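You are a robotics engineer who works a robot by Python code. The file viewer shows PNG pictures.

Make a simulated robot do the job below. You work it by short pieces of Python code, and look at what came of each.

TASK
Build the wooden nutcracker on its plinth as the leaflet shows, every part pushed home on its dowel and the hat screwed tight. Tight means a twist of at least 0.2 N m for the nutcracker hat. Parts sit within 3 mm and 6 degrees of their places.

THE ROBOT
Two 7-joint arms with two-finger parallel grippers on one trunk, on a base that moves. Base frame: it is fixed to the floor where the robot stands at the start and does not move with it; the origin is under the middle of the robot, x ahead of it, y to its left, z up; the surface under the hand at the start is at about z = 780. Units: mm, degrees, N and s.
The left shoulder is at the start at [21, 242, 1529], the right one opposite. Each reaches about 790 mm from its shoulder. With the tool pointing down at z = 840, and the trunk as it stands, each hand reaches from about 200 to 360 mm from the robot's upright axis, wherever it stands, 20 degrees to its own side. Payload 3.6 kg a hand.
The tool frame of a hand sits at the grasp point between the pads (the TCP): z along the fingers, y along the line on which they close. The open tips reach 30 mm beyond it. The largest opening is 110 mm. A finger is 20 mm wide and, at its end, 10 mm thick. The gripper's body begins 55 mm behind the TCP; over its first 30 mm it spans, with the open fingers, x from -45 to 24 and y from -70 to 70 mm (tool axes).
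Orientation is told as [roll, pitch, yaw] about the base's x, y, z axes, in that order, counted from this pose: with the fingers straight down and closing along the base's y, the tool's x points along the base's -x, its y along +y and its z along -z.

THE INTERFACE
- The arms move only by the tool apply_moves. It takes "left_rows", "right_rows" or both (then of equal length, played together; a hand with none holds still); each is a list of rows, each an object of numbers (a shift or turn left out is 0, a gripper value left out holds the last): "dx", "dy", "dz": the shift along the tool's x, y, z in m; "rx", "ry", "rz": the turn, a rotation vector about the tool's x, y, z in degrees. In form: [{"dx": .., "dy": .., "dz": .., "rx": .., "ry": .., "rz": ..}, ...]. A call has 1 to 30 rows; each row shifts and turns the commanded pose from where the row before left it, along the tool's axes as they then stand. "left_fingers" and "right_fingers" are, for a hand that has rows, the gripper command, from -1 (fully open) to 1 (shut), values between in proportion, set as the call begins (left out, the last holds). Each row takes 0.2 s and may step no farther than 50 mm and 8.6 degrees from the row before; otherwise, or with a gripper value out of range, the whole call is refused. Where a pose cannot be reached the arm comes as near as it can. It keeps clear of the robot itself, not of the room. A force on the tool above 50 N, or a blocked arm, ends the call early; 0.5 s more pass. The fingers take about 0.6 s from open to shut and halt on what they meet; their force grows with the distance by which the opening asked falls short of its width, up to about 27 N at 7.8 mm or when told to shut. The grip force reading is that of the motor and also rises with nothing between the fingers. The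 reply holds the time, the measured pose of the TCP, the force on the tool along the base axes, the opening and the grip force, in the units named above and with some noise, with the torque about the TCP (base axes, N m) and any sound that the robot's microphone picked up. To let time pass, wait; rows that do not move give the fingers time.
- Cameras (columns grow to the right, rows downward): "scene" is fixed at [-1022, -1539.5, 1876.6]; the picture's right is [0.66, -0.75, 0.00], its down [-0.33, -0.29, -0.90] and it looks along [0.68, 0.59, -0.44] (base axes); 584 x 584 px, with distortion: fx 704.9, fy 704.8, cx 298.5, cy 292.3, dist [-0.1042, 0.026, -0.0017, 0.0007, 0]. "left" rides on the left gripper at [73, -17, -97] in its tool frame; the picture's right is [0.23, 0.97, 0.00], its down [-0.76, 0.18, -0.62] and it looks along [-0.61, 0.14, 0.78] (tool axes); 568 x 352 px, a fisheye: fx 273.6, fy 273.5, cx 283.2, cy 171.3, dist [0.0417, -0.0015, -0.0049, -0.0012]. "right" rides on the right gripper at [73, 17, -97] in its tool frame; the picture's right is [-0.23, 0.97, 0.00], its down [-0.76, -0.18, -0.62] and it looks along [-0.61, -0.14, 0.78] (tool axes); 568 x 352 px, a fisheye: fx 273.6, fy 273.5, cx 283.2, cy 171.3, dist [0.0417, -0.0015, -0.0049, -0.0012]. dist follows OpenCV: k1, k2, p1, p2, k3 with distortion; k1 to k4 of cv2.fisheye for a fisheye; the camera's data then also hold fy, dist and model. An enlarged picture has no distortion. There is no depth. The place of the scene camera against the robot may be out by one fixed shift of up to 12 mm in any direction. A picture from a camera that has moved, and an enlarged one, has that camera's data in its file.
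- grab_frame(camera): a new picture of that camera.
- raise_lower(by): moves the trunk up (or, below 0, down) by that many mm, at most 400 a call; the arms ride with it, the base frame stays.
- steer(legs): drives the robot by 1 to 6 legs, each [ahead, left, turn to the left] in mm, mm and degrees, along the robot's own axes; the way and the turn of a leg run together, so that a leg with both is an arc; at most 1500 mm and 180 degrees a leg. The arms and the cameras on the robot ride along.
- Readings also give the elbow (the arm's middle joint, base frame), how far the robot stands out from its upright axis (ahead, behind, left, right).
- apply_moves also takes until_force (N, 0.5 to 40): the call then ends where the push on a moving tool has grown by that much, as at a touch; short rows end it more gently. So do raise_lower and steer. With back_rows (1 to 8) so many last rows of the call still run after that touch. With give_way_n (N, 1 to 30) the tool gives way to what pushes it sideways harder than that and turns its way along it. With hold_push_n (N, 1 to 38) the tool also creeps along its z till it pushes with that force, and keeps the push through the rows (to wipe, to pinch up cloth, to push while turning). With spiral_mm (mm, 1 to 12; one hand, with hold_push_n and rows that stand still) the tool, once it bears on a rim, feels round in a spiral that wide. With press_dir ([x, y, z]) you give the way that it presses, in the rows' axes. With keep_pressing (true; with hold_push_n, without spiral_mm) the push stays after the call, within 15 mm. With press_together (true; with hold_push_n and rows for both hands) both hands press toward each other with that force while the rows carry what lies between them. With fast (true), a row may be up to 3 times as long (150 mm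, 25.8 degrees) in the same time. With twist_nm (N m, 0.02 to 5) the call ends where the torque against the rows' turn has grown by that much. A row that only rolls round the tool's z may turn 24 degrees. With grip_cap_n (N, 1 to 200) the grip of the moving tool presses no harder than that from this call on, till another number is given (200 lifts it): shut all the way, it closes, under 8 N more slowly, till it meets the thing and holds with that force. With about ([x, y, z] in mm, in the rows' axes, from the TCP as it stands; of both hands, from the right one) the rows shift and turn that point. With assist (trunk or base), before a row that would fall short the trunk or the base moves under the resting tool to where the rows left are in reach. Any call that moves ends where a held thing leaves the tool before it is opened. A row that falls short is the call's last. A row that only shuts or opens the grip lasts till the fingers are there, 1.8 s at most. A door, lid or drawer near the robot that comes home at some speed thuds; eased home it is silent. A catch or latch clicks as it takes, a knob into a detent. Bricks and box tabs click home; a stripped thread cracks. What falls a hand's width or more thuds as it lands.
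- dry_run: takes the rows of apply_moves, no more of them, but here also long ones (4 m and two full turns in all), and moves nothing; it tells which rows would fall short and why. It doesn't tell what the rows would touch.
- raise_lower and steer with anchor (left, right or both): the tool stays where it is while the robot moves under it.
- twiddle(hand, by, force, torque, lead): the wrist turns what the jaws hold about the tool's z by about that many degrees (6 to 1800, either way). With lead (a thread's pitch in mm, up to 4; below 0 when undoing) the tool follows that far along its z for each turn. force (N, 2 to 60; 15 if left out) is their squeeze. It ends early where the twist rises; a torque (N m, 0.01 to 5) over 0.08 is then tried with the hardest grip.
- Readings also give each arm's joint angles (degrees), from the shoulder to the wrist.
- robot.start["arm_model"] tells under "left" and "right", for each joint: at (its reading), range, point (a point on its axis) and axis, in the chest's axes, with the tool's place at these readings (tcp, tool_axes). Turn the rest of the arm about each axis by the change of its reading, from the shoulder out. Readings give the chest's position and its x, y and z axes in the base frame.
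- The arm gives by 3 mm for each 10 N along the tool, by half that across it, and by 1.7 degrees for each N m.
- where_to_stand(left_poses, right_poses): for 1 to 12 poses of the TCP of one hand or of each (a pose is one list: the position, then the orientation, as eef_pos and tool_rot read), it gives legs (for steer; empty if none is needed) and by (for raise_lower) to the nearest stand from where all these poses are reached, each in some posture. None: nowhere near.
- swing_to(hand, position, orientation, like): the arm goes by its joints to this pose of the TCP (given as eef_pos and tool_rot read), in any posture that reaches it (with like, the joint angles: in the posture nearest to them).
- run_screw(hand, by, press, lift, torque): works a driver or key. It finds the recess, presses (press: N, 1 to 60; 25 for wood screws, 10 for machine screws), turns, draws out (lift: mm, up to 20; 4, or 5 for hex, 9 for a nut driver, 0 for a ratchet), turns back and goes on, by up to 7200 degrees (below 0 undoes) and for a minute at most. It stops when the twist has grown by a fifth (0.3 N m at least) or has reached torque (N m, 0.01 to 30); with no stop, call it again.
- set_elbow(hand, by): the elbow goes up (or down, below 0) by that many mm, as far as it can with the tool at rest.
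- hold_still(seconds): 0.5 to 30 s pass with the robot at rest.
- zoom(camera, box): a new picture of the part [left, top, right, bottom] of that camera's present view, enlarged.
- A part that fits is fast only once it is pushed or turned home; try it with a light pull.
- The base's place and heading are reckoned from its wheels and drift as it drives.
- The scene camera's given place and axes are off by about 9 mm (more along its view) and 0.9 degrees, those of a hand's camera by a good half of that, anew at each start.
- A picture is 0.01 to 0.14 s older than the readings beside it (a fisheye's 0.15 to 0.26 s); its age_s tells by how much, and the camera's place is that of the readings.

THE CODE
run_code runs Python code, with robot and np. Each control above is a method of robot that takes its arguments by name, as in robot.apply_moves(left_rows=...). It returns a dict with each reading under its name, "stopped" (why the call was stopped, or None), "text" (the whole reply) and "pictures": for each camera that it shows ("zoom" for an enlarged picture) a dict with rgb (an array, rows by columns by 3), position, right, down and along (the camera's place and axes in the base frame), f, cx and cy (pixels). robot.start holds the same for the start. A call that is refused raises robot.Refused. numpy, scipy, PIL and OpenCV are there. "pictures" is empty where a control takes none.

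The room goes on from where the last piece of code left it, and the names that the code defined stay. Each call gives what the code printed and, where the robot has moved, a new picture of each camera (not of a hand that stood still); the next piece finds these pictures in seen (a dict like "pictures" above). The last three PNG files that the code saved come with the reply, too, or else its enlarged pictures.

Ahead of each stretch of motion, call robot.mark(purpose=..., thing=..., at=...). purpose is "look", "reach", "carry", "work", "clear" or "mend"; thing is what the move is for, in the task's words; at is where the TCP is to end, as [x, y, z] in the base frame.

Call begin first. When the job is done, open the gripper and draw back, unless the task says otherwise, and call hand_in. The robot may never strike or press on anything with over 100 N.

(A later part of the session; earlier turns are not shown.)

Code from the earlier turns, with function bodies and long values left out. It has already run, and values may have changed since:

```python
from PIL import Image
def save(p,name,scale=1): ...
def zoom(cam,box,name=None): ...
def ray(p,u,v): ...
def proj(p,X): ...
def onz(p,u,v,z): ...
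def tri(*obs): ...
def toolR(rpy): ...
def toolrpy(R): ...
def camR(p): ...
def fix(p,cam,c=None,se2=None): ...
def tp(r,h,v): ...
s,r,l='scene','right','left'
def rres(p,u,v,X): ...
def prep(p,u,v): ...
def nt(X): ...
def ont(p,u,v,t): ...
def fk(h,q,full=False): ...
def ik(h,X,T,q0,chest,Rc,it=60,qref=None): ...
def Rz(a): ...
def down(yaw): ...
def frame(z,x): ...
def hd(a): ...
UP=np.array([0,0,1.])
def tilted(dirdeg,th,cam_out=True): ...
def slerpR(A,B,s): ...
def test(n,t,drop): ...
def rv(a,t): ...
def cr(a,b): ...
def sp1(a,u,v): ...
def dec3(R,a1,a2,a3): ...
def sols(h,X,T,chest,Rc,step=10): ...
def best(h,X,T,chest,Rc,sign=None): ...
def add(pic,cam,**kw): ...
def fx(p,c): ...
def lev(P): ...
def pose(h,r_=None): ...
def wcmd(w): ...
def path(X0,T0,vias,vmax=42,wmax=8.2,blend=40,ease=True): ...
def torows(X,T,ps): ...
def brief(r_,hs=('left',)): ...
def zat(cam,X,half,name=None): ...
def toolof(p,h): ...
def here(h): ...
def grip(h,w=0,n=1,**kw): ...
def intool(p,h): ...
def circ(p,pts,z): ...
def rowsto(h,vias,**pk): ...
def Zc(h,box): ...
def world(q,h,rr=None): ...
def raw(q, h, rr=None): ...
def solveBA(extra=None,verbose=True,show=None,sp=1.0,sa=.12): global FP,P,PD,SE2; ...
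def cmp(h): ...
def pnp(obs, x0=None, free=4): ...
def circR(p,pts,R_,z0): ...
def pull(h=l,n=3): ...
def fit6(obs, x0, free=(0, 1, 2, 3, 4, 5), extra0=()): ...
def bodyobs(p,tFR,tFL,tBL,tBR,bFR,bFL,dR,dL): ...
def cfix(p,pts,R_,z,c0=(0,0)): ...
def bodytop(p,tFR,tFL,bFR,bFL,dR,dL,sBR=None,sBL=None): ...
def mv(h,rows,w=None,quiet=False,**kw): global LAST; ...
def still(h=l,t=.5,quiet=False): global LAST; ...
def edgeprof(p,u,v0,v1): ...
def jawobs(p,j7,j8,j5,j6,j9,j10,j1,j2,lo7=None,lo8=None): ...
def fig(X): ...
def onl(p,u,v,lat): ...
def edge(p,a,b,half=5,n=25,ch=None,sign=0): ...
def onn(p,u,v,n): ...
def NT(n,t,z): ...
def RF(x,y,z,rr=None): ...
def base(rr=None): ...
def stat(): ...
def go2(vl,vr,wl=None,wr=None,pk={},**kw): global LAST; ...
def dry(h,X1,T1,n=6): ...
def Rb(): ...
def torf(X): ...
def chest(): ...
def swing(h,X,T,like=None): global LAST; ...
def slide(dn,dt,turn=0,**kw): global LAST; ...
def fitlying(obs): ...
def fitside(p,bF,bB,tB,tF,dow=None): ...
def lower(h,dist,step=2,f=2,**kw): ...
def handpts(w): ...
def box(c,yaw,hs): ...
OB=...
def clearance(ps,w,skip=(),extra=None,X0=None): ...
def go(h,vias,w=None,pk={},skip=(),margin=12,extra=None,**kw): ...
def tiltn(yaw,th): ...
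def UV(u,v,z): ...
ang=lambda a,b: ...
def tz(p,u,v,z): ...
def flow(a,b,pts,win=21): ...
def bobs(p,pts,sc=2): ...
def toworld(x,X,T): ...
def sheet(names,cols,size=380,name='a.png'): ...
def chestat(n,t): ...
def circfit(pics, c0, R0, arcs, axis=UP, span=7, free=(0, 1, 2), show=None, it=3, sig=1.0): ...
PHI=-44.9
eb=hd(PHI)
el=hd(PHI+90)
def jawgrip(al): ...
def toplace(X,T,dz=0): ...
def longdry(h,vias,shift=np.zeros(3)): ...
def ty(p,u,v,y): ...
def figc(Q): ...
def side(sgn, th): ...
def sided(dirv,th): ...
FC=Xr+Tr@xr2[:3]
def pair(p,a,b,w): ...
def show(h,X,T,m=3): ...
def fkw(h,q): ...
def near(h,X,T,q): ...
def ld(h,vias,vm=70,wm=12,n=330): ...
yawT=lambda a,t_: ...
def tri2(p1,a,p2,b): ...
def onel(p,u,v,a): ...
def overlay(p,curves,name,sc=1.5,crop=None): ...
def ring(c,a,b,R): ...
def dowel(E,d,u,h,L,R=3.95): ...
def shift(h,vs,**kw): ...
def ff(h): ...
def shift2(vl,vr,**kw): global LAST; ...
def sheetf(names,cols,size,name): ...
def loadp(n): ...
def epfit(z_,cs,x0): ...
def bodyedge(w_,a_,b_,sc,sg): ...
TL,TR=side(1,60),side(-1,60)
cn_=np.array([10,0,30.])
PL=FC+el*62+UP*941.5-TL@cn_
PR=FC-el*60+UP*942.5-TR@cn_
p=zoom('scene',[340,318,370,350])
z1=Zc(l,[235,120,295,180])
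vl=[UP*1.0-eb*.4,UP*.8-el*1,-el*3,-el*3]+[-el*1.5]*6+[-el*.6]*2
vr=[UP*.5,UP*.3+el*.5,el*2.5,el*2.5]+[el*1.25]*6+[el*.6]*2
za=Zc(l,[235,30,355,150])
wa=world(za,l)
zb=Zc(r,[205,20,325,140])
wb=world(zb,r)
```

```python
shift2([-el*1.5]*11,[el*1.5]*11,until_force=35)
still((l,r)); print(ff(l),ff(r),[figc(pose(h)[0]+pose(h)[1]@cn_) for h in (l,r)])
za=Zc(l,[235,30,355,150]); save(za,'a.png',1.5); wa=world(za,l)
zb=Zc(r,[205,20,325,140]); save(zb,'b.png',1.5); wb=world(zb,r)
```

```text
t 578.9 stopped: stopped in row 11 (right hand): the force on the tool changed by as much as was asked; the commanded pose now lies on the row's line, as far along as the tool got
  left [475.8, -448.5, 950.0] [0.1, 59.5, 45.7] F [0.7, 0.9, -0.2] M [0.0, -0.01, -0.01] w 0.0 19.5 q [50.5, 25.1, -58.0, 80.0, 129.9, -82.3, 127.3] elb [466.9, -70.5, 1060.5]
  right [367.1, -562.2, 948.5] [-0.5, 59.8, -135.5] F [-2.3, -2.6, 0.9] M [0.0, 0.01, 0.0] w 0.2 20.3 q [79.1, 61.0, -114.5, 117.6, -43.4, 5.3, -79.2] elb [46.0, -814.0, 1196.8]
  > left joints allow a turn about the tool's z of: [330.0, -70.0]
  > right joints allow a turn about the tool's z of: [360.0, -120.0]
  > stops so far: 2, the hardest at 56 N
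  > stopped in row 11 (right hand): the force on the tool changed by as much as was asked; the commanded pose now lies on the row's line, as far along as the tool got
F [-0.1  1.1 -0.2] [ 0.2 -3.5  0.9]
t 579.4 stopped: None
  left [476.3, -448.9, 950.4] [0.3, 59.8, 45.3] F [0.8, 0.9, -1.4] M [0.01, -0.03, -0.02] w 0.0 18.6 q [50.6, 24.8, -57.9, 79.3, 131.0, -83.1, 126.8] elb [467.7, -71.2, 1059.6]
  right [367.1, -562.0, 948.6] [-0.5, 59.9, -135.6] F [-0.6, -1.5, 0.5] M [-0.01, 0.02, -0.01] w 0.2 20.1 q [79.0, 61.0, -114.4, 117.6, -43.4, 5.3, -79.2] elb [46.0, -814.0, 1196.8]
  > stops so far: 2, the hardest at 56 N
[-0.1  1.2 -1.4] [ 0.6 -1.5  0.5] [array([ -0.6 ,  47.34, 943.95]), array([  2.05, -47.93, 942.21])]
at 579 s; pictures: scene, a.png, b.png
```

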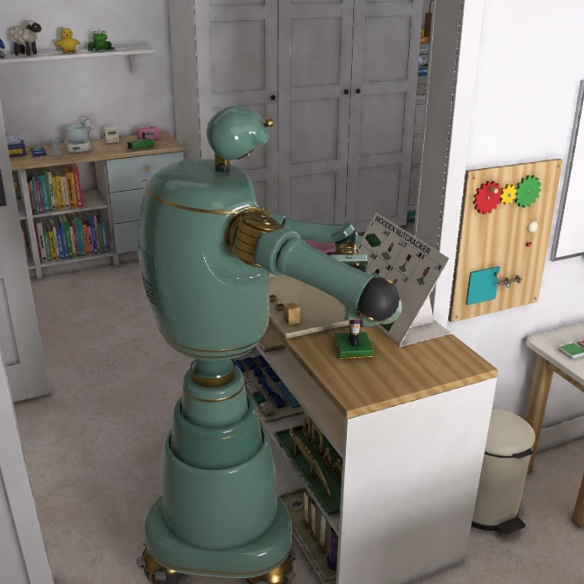

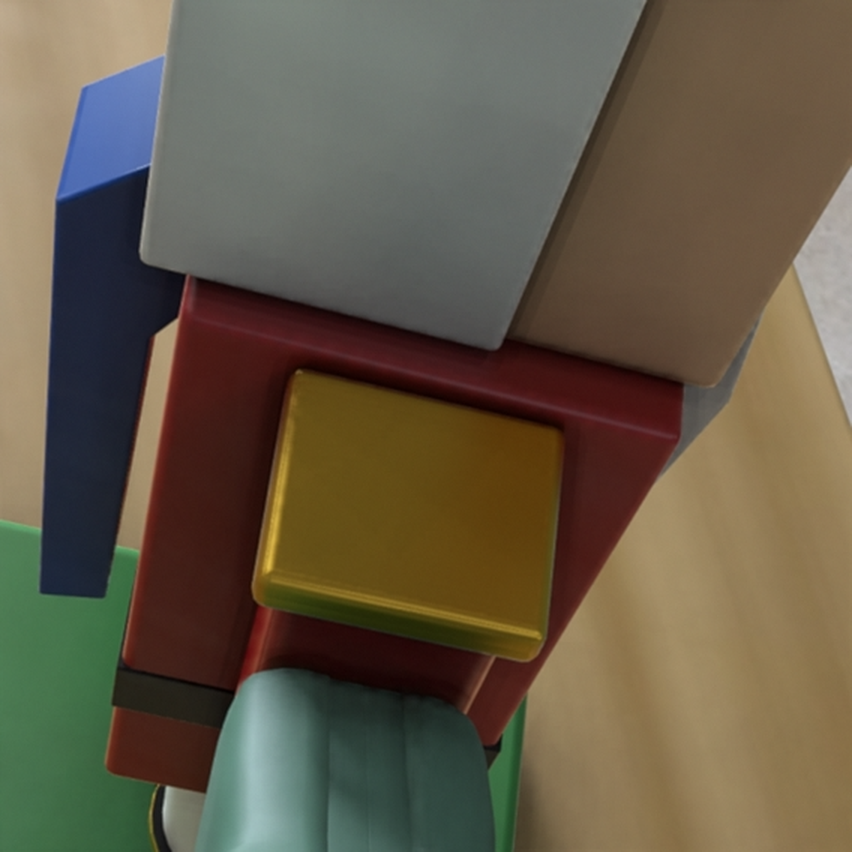

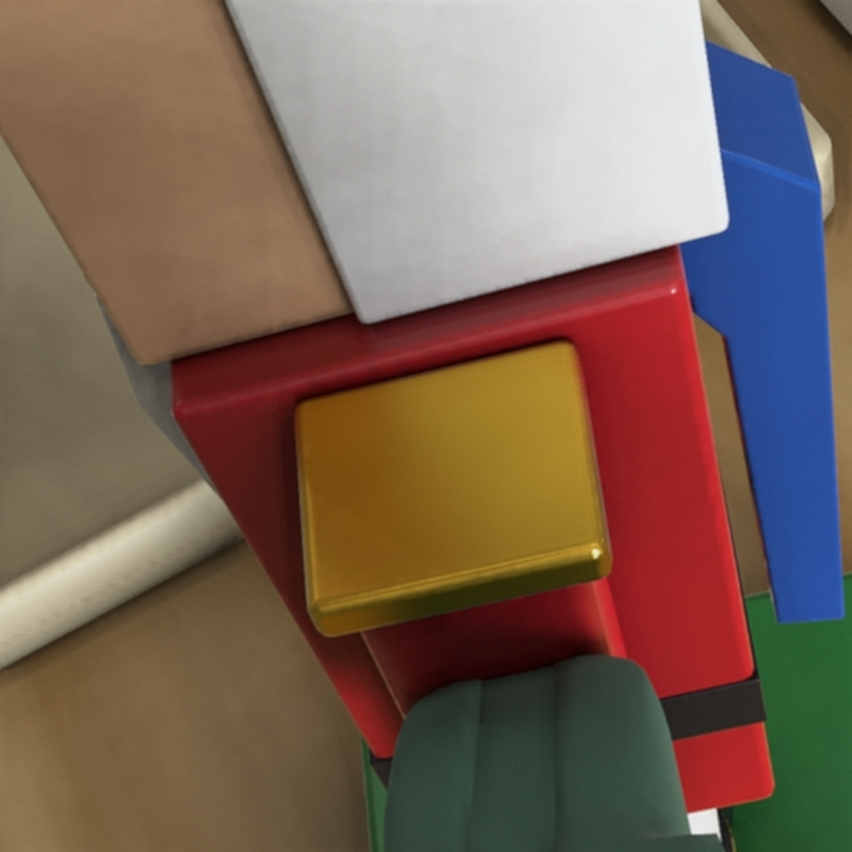

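```python
robot.mark(purpose='clear',thing='nutcracker',at=[float(v) for v in pose(l)[0]+el*130+UP*50])
seq=[.3,.3,.4,.5,.8,1.5,3,6,8,5]
shift2([el*s_ for s_ in seq],[-el*s_ for s_ in seq])
still((l,r),quiet=True)
za=Zc(l,[235,0,375,140]); save(za,'a.png',2); wa=world(za,l)
zb=Zc(r,[190,0,330,140]); save(zb,'b.png',2); wb=world(zb,r)
```

```text
t 581.8 stopped: None
  left [493.7, -429.9, 949.8] [0.3, 60.0, 45.4] F [0.9, 0.1, 0.2] M [0.0, 0.04, -0.01] w 0.0 18.8 q [50.9, 26.9, -57.0, 77.9, 134.0, -85.7, 125.1] elb [468.1, -62.8, 1066.2]
  right [347.1, -579.3, 948.1] [-0.5, 59.9, -135.6] F [0.4, 0.3, 0.3] M [0.03, 0.01, 0.01] w 0.2 20.1 q [74.5, 66.1, -109.7, 118.4, -44.4, 9.9, -83.6] elb [16.1, -815.9, 1195.0]
  > left joints allow a turn about the tool's z of: [330.0, -70.0]
  > right joints allow a turn about the tool's z of: [360.0, -110.0]
  > stops so far: 2, the hardest at 56 N
F [0.6 0.7 0.2] [0.1 0.5 0.3]
at 582 s; pictures: scene, right, left, a.png, b.png
```

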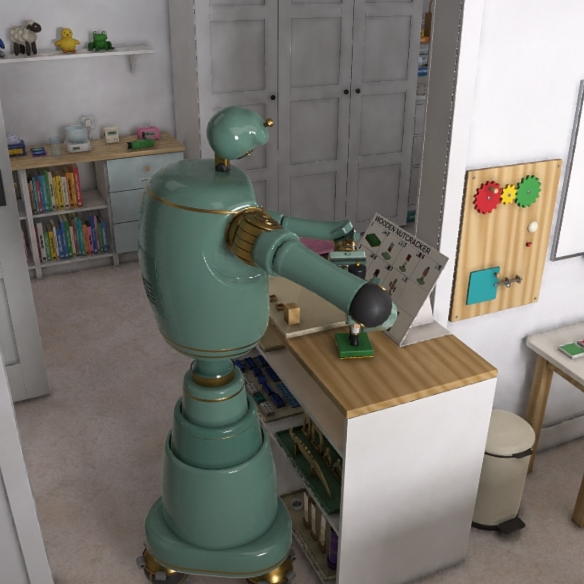

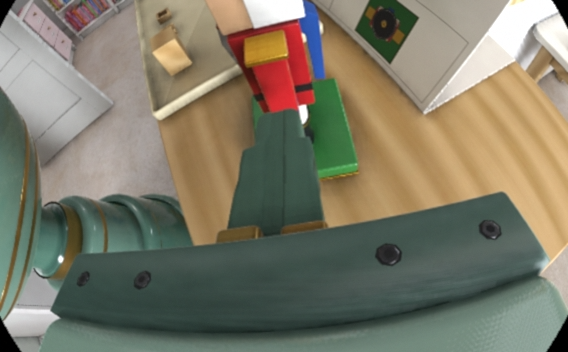

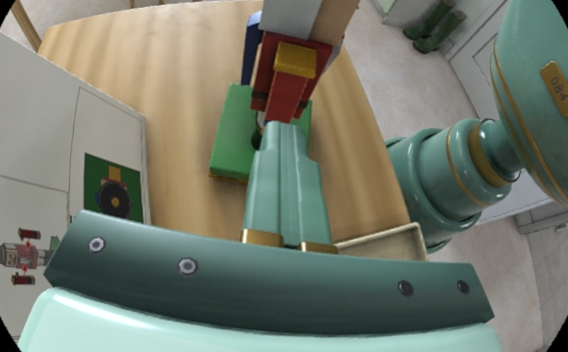

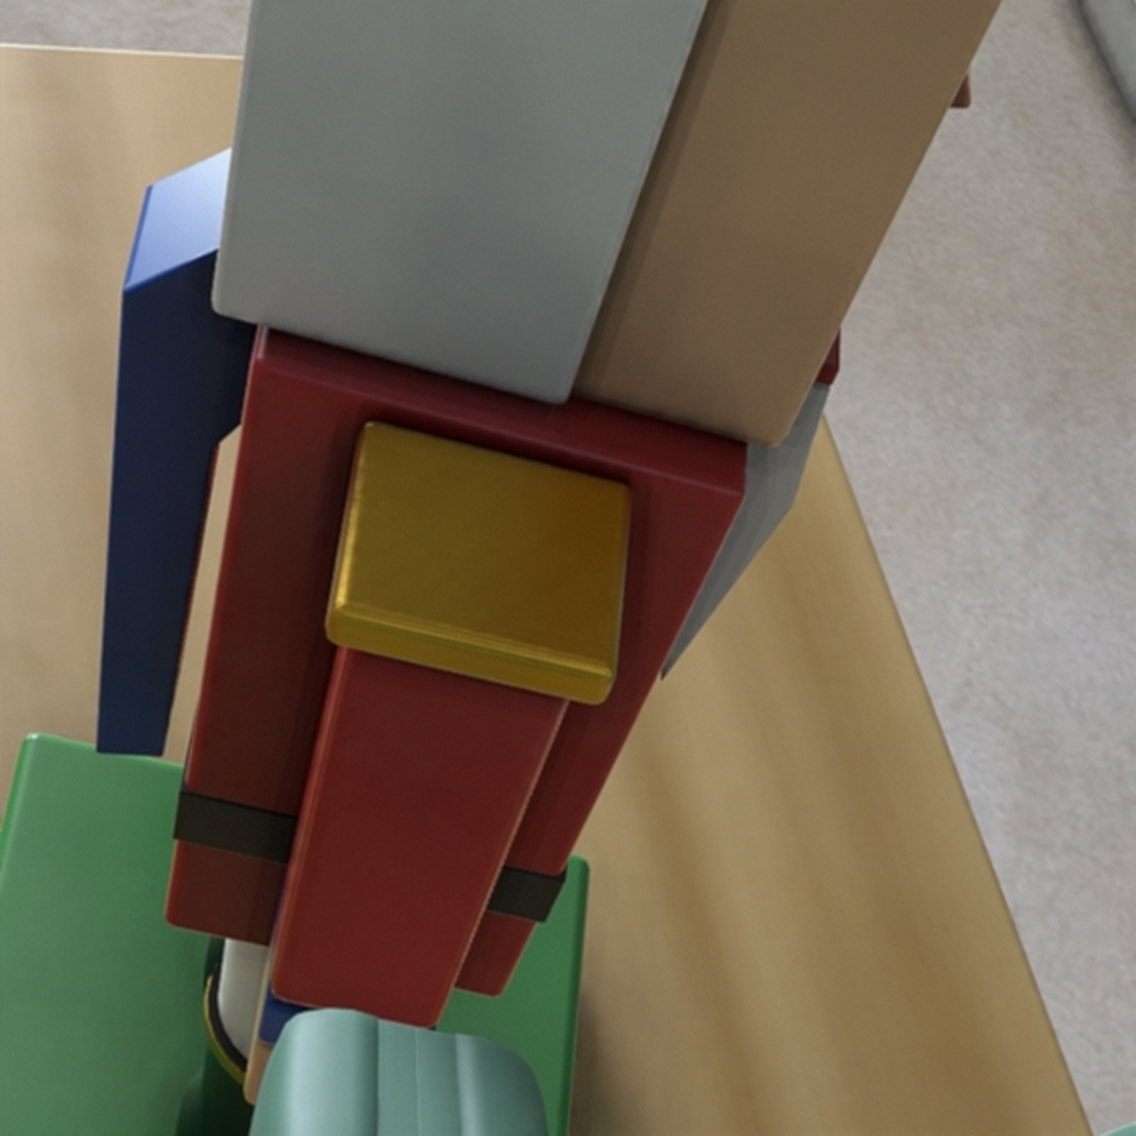

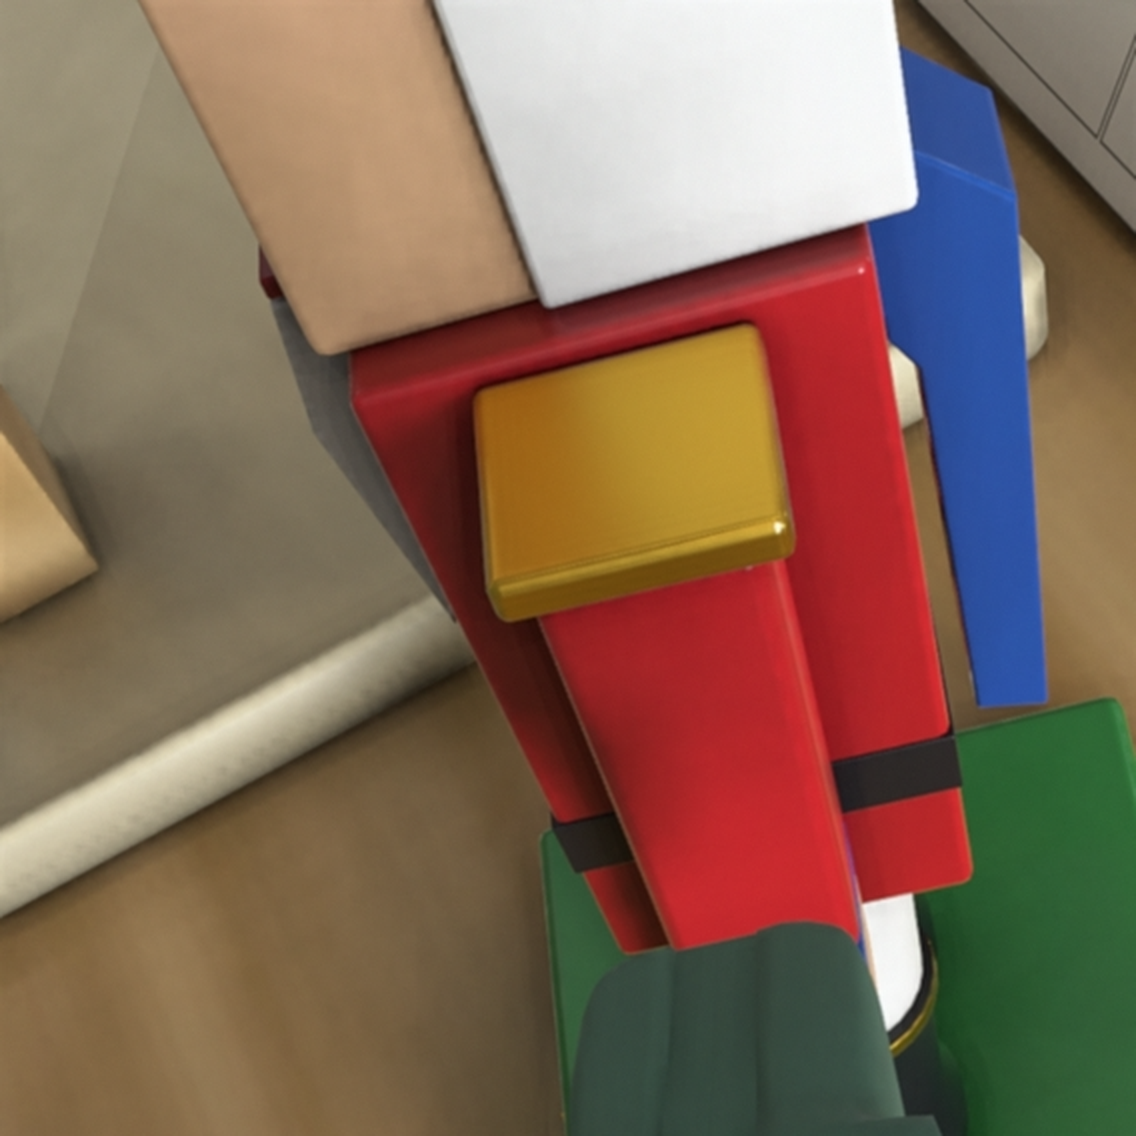

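```python
OB['figure']=box([FC[0],FC[1],935],PHI,[33,50,131])
EL_=FC+el*205-eb*40+UP*1025; ER_=FC-el*205-eb*10+UP*1025
TLe=sided(-el*np.cos(.15)+eb*np.sin(.15),85); TRe=side(-1,85)
for h,E_,T_ in ((l,EL_,TLe),(r,ER_,TRe)):
    X,T=pose(h); ps,t_=ld(h,[(E_,T_)],30,6); print(t_,{k:round(float(v)) for k,v in clearance(ps,80,(),None,(X,T)).items() if v<70})
robot.mark(purpose='clear',thing='nutcracker',at=[float(v) for v in EL_])
go2([(EL_,TLe)],[(ER_,TRe)],wl=80,wr=80,pk=dict(vmax=28,wmax=6))
still((l,r),quiet=True)
```

```text
every row is in reach {'figure': 28}
every row is in reach {'figure': 30}
t 584.7 stopped: None
  left [537.6, -330.3, 1024.0] [-2.9, 85.3, 51.1] F [-1.2, -0.3, 0.1] M [-0.01, -0.01, -0.01] w 79.7 0.0 q [37.0, 38.5, -36.1, 82.2, 160.6, -93.9, 120.2] elb [442.3, 22.0, 1053.7]
  right [270.7, -642.6, 1025.8] [2.5, 84.9, -132.3] F [-0.8, 0.6, -0.7] M [-0.01, -0.02, 0.0] w 80.2 0.2 q [29.9, 85.2, -66.6, 116.6, -2.4, 48.6, -151.0] elb [-96.9, -799.2, 1215.6]
  > left joints allow a turn about the tool's z of: [350.0, -50.0]
  > right joints allow a turn about the tool's z of: [320.0, -20.0]
  > stops so far: 2, the hardest at 56 N
at 585 s; pictures: scene, right, left
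```

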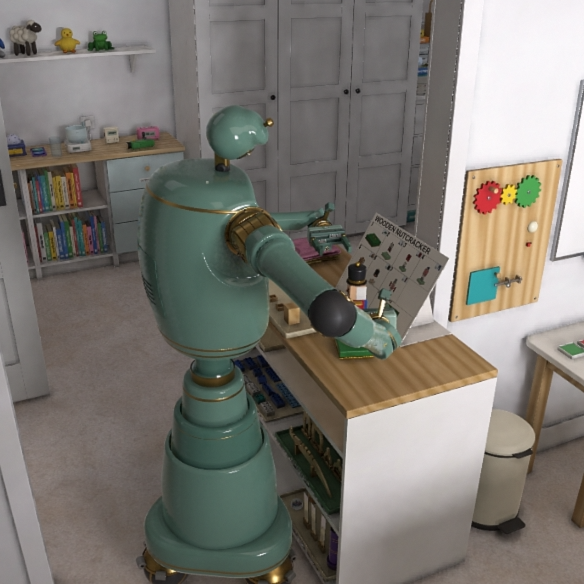

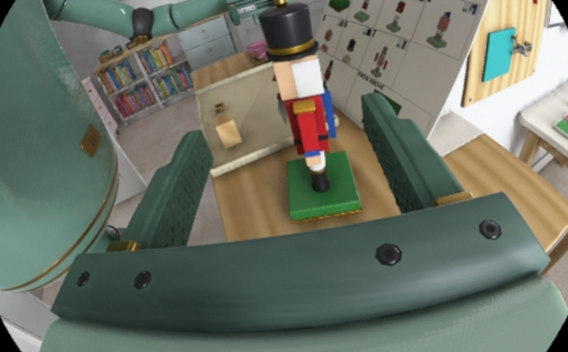

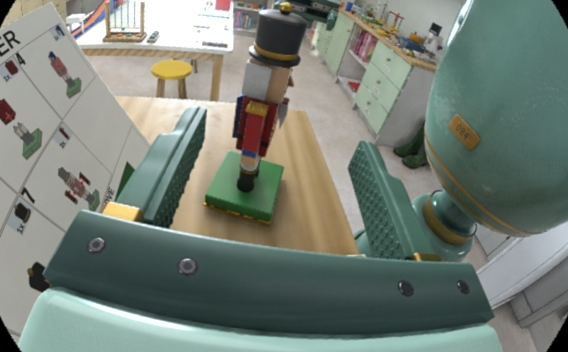

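```python
za=Zc(l,[150,0,375,225]); save(za,'a.png',2)
zb=Zc(r,[190,0,415,225]); save(zb,'b.png',2)
z3=Zc(l,[215,40,305,130]); z4=Zc(r,[258,38,348,128])
S=Image.new('RGB',(1136,568)); S.paste(Image.fromarray(z3['rgb']),(0,0)); S.paste(Image.fromarray(z4['rgb']),(568,0)); S.save('c.png')
```

```text
at 585 s; pictures: a.png, b.png, c.png
```

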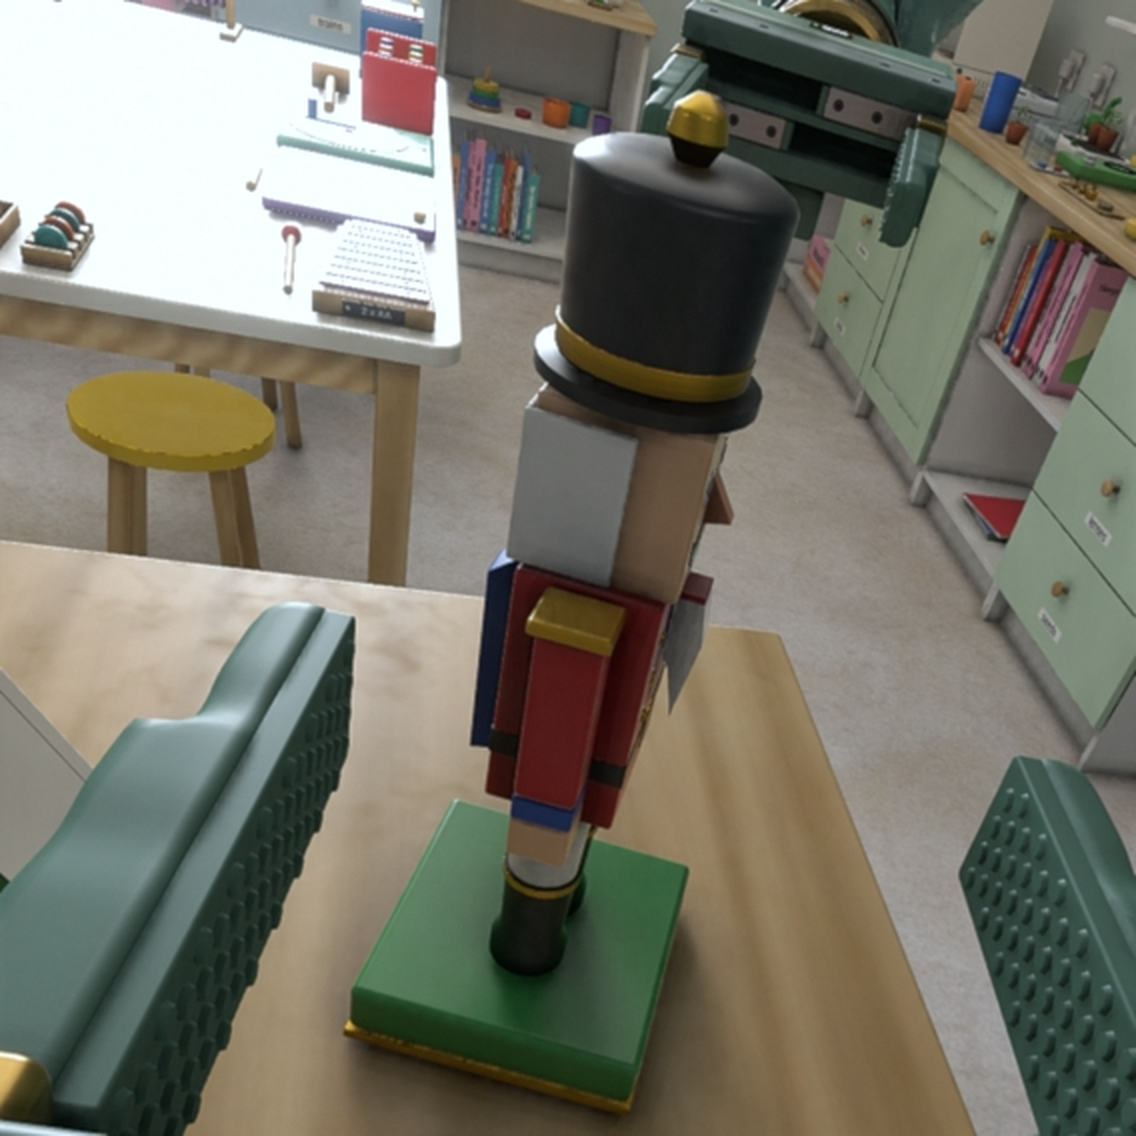

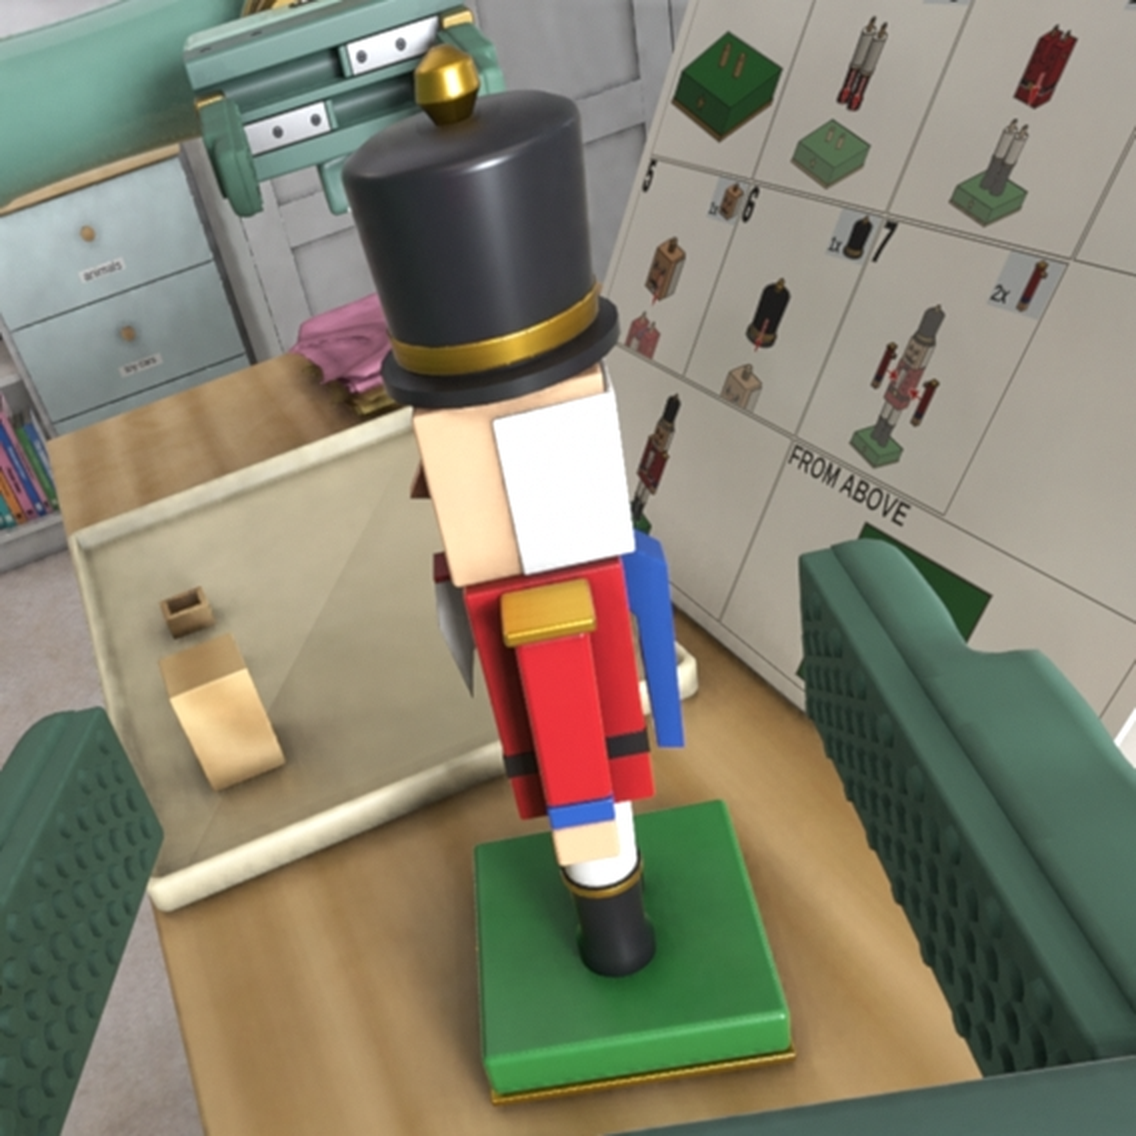

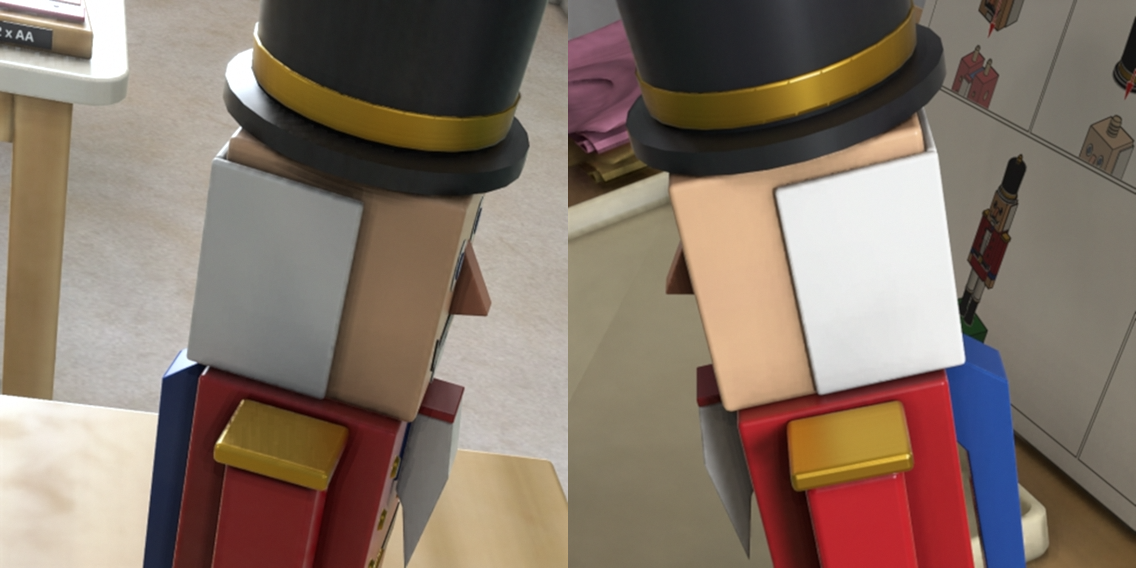

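```python
w4=world(z4,r); wb=world(zb,r)
print('head top',figc(onel(w4,100,178,-24.7)),figc(onel(w4,353,114,-24.7)),'head bottom',figc(onel(w4,157,412,-24.7)))
print('brim lower edge',figc(onel(w4,218,167,-29.3)))
print('socket seen',nt(tz(wb,186/2,602/2,797)),'block',nt(tz(wb,203/2,665/2,838)))
zoom('scene',[255,280,335,345],'a.png')
```

```text
head top [ -21.69  -24.7  1004.07] [  21.81  -24.7  1004.57] head bottom [-22.13 -24.7  959.13]
brim lower edge [  -1.61  -29.3  1002.95]
socket seen [503.92 100.49 797.  ] block [496.82 -59.98 838.  ]
at 585 s; pictures: a.png
```

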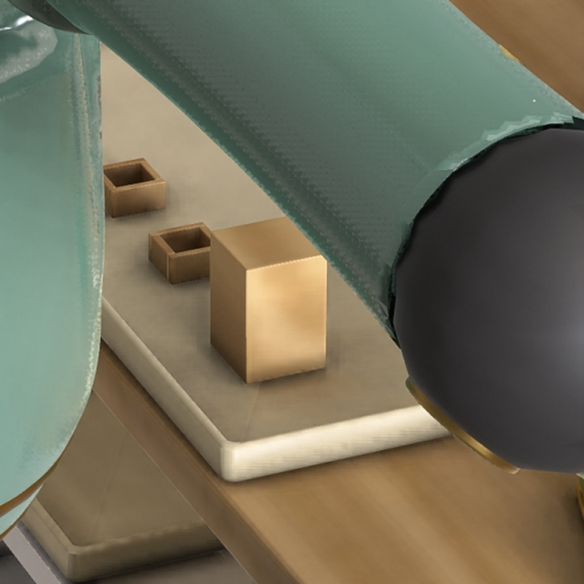

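Request:
hand_in()

```text
Handed in.
```

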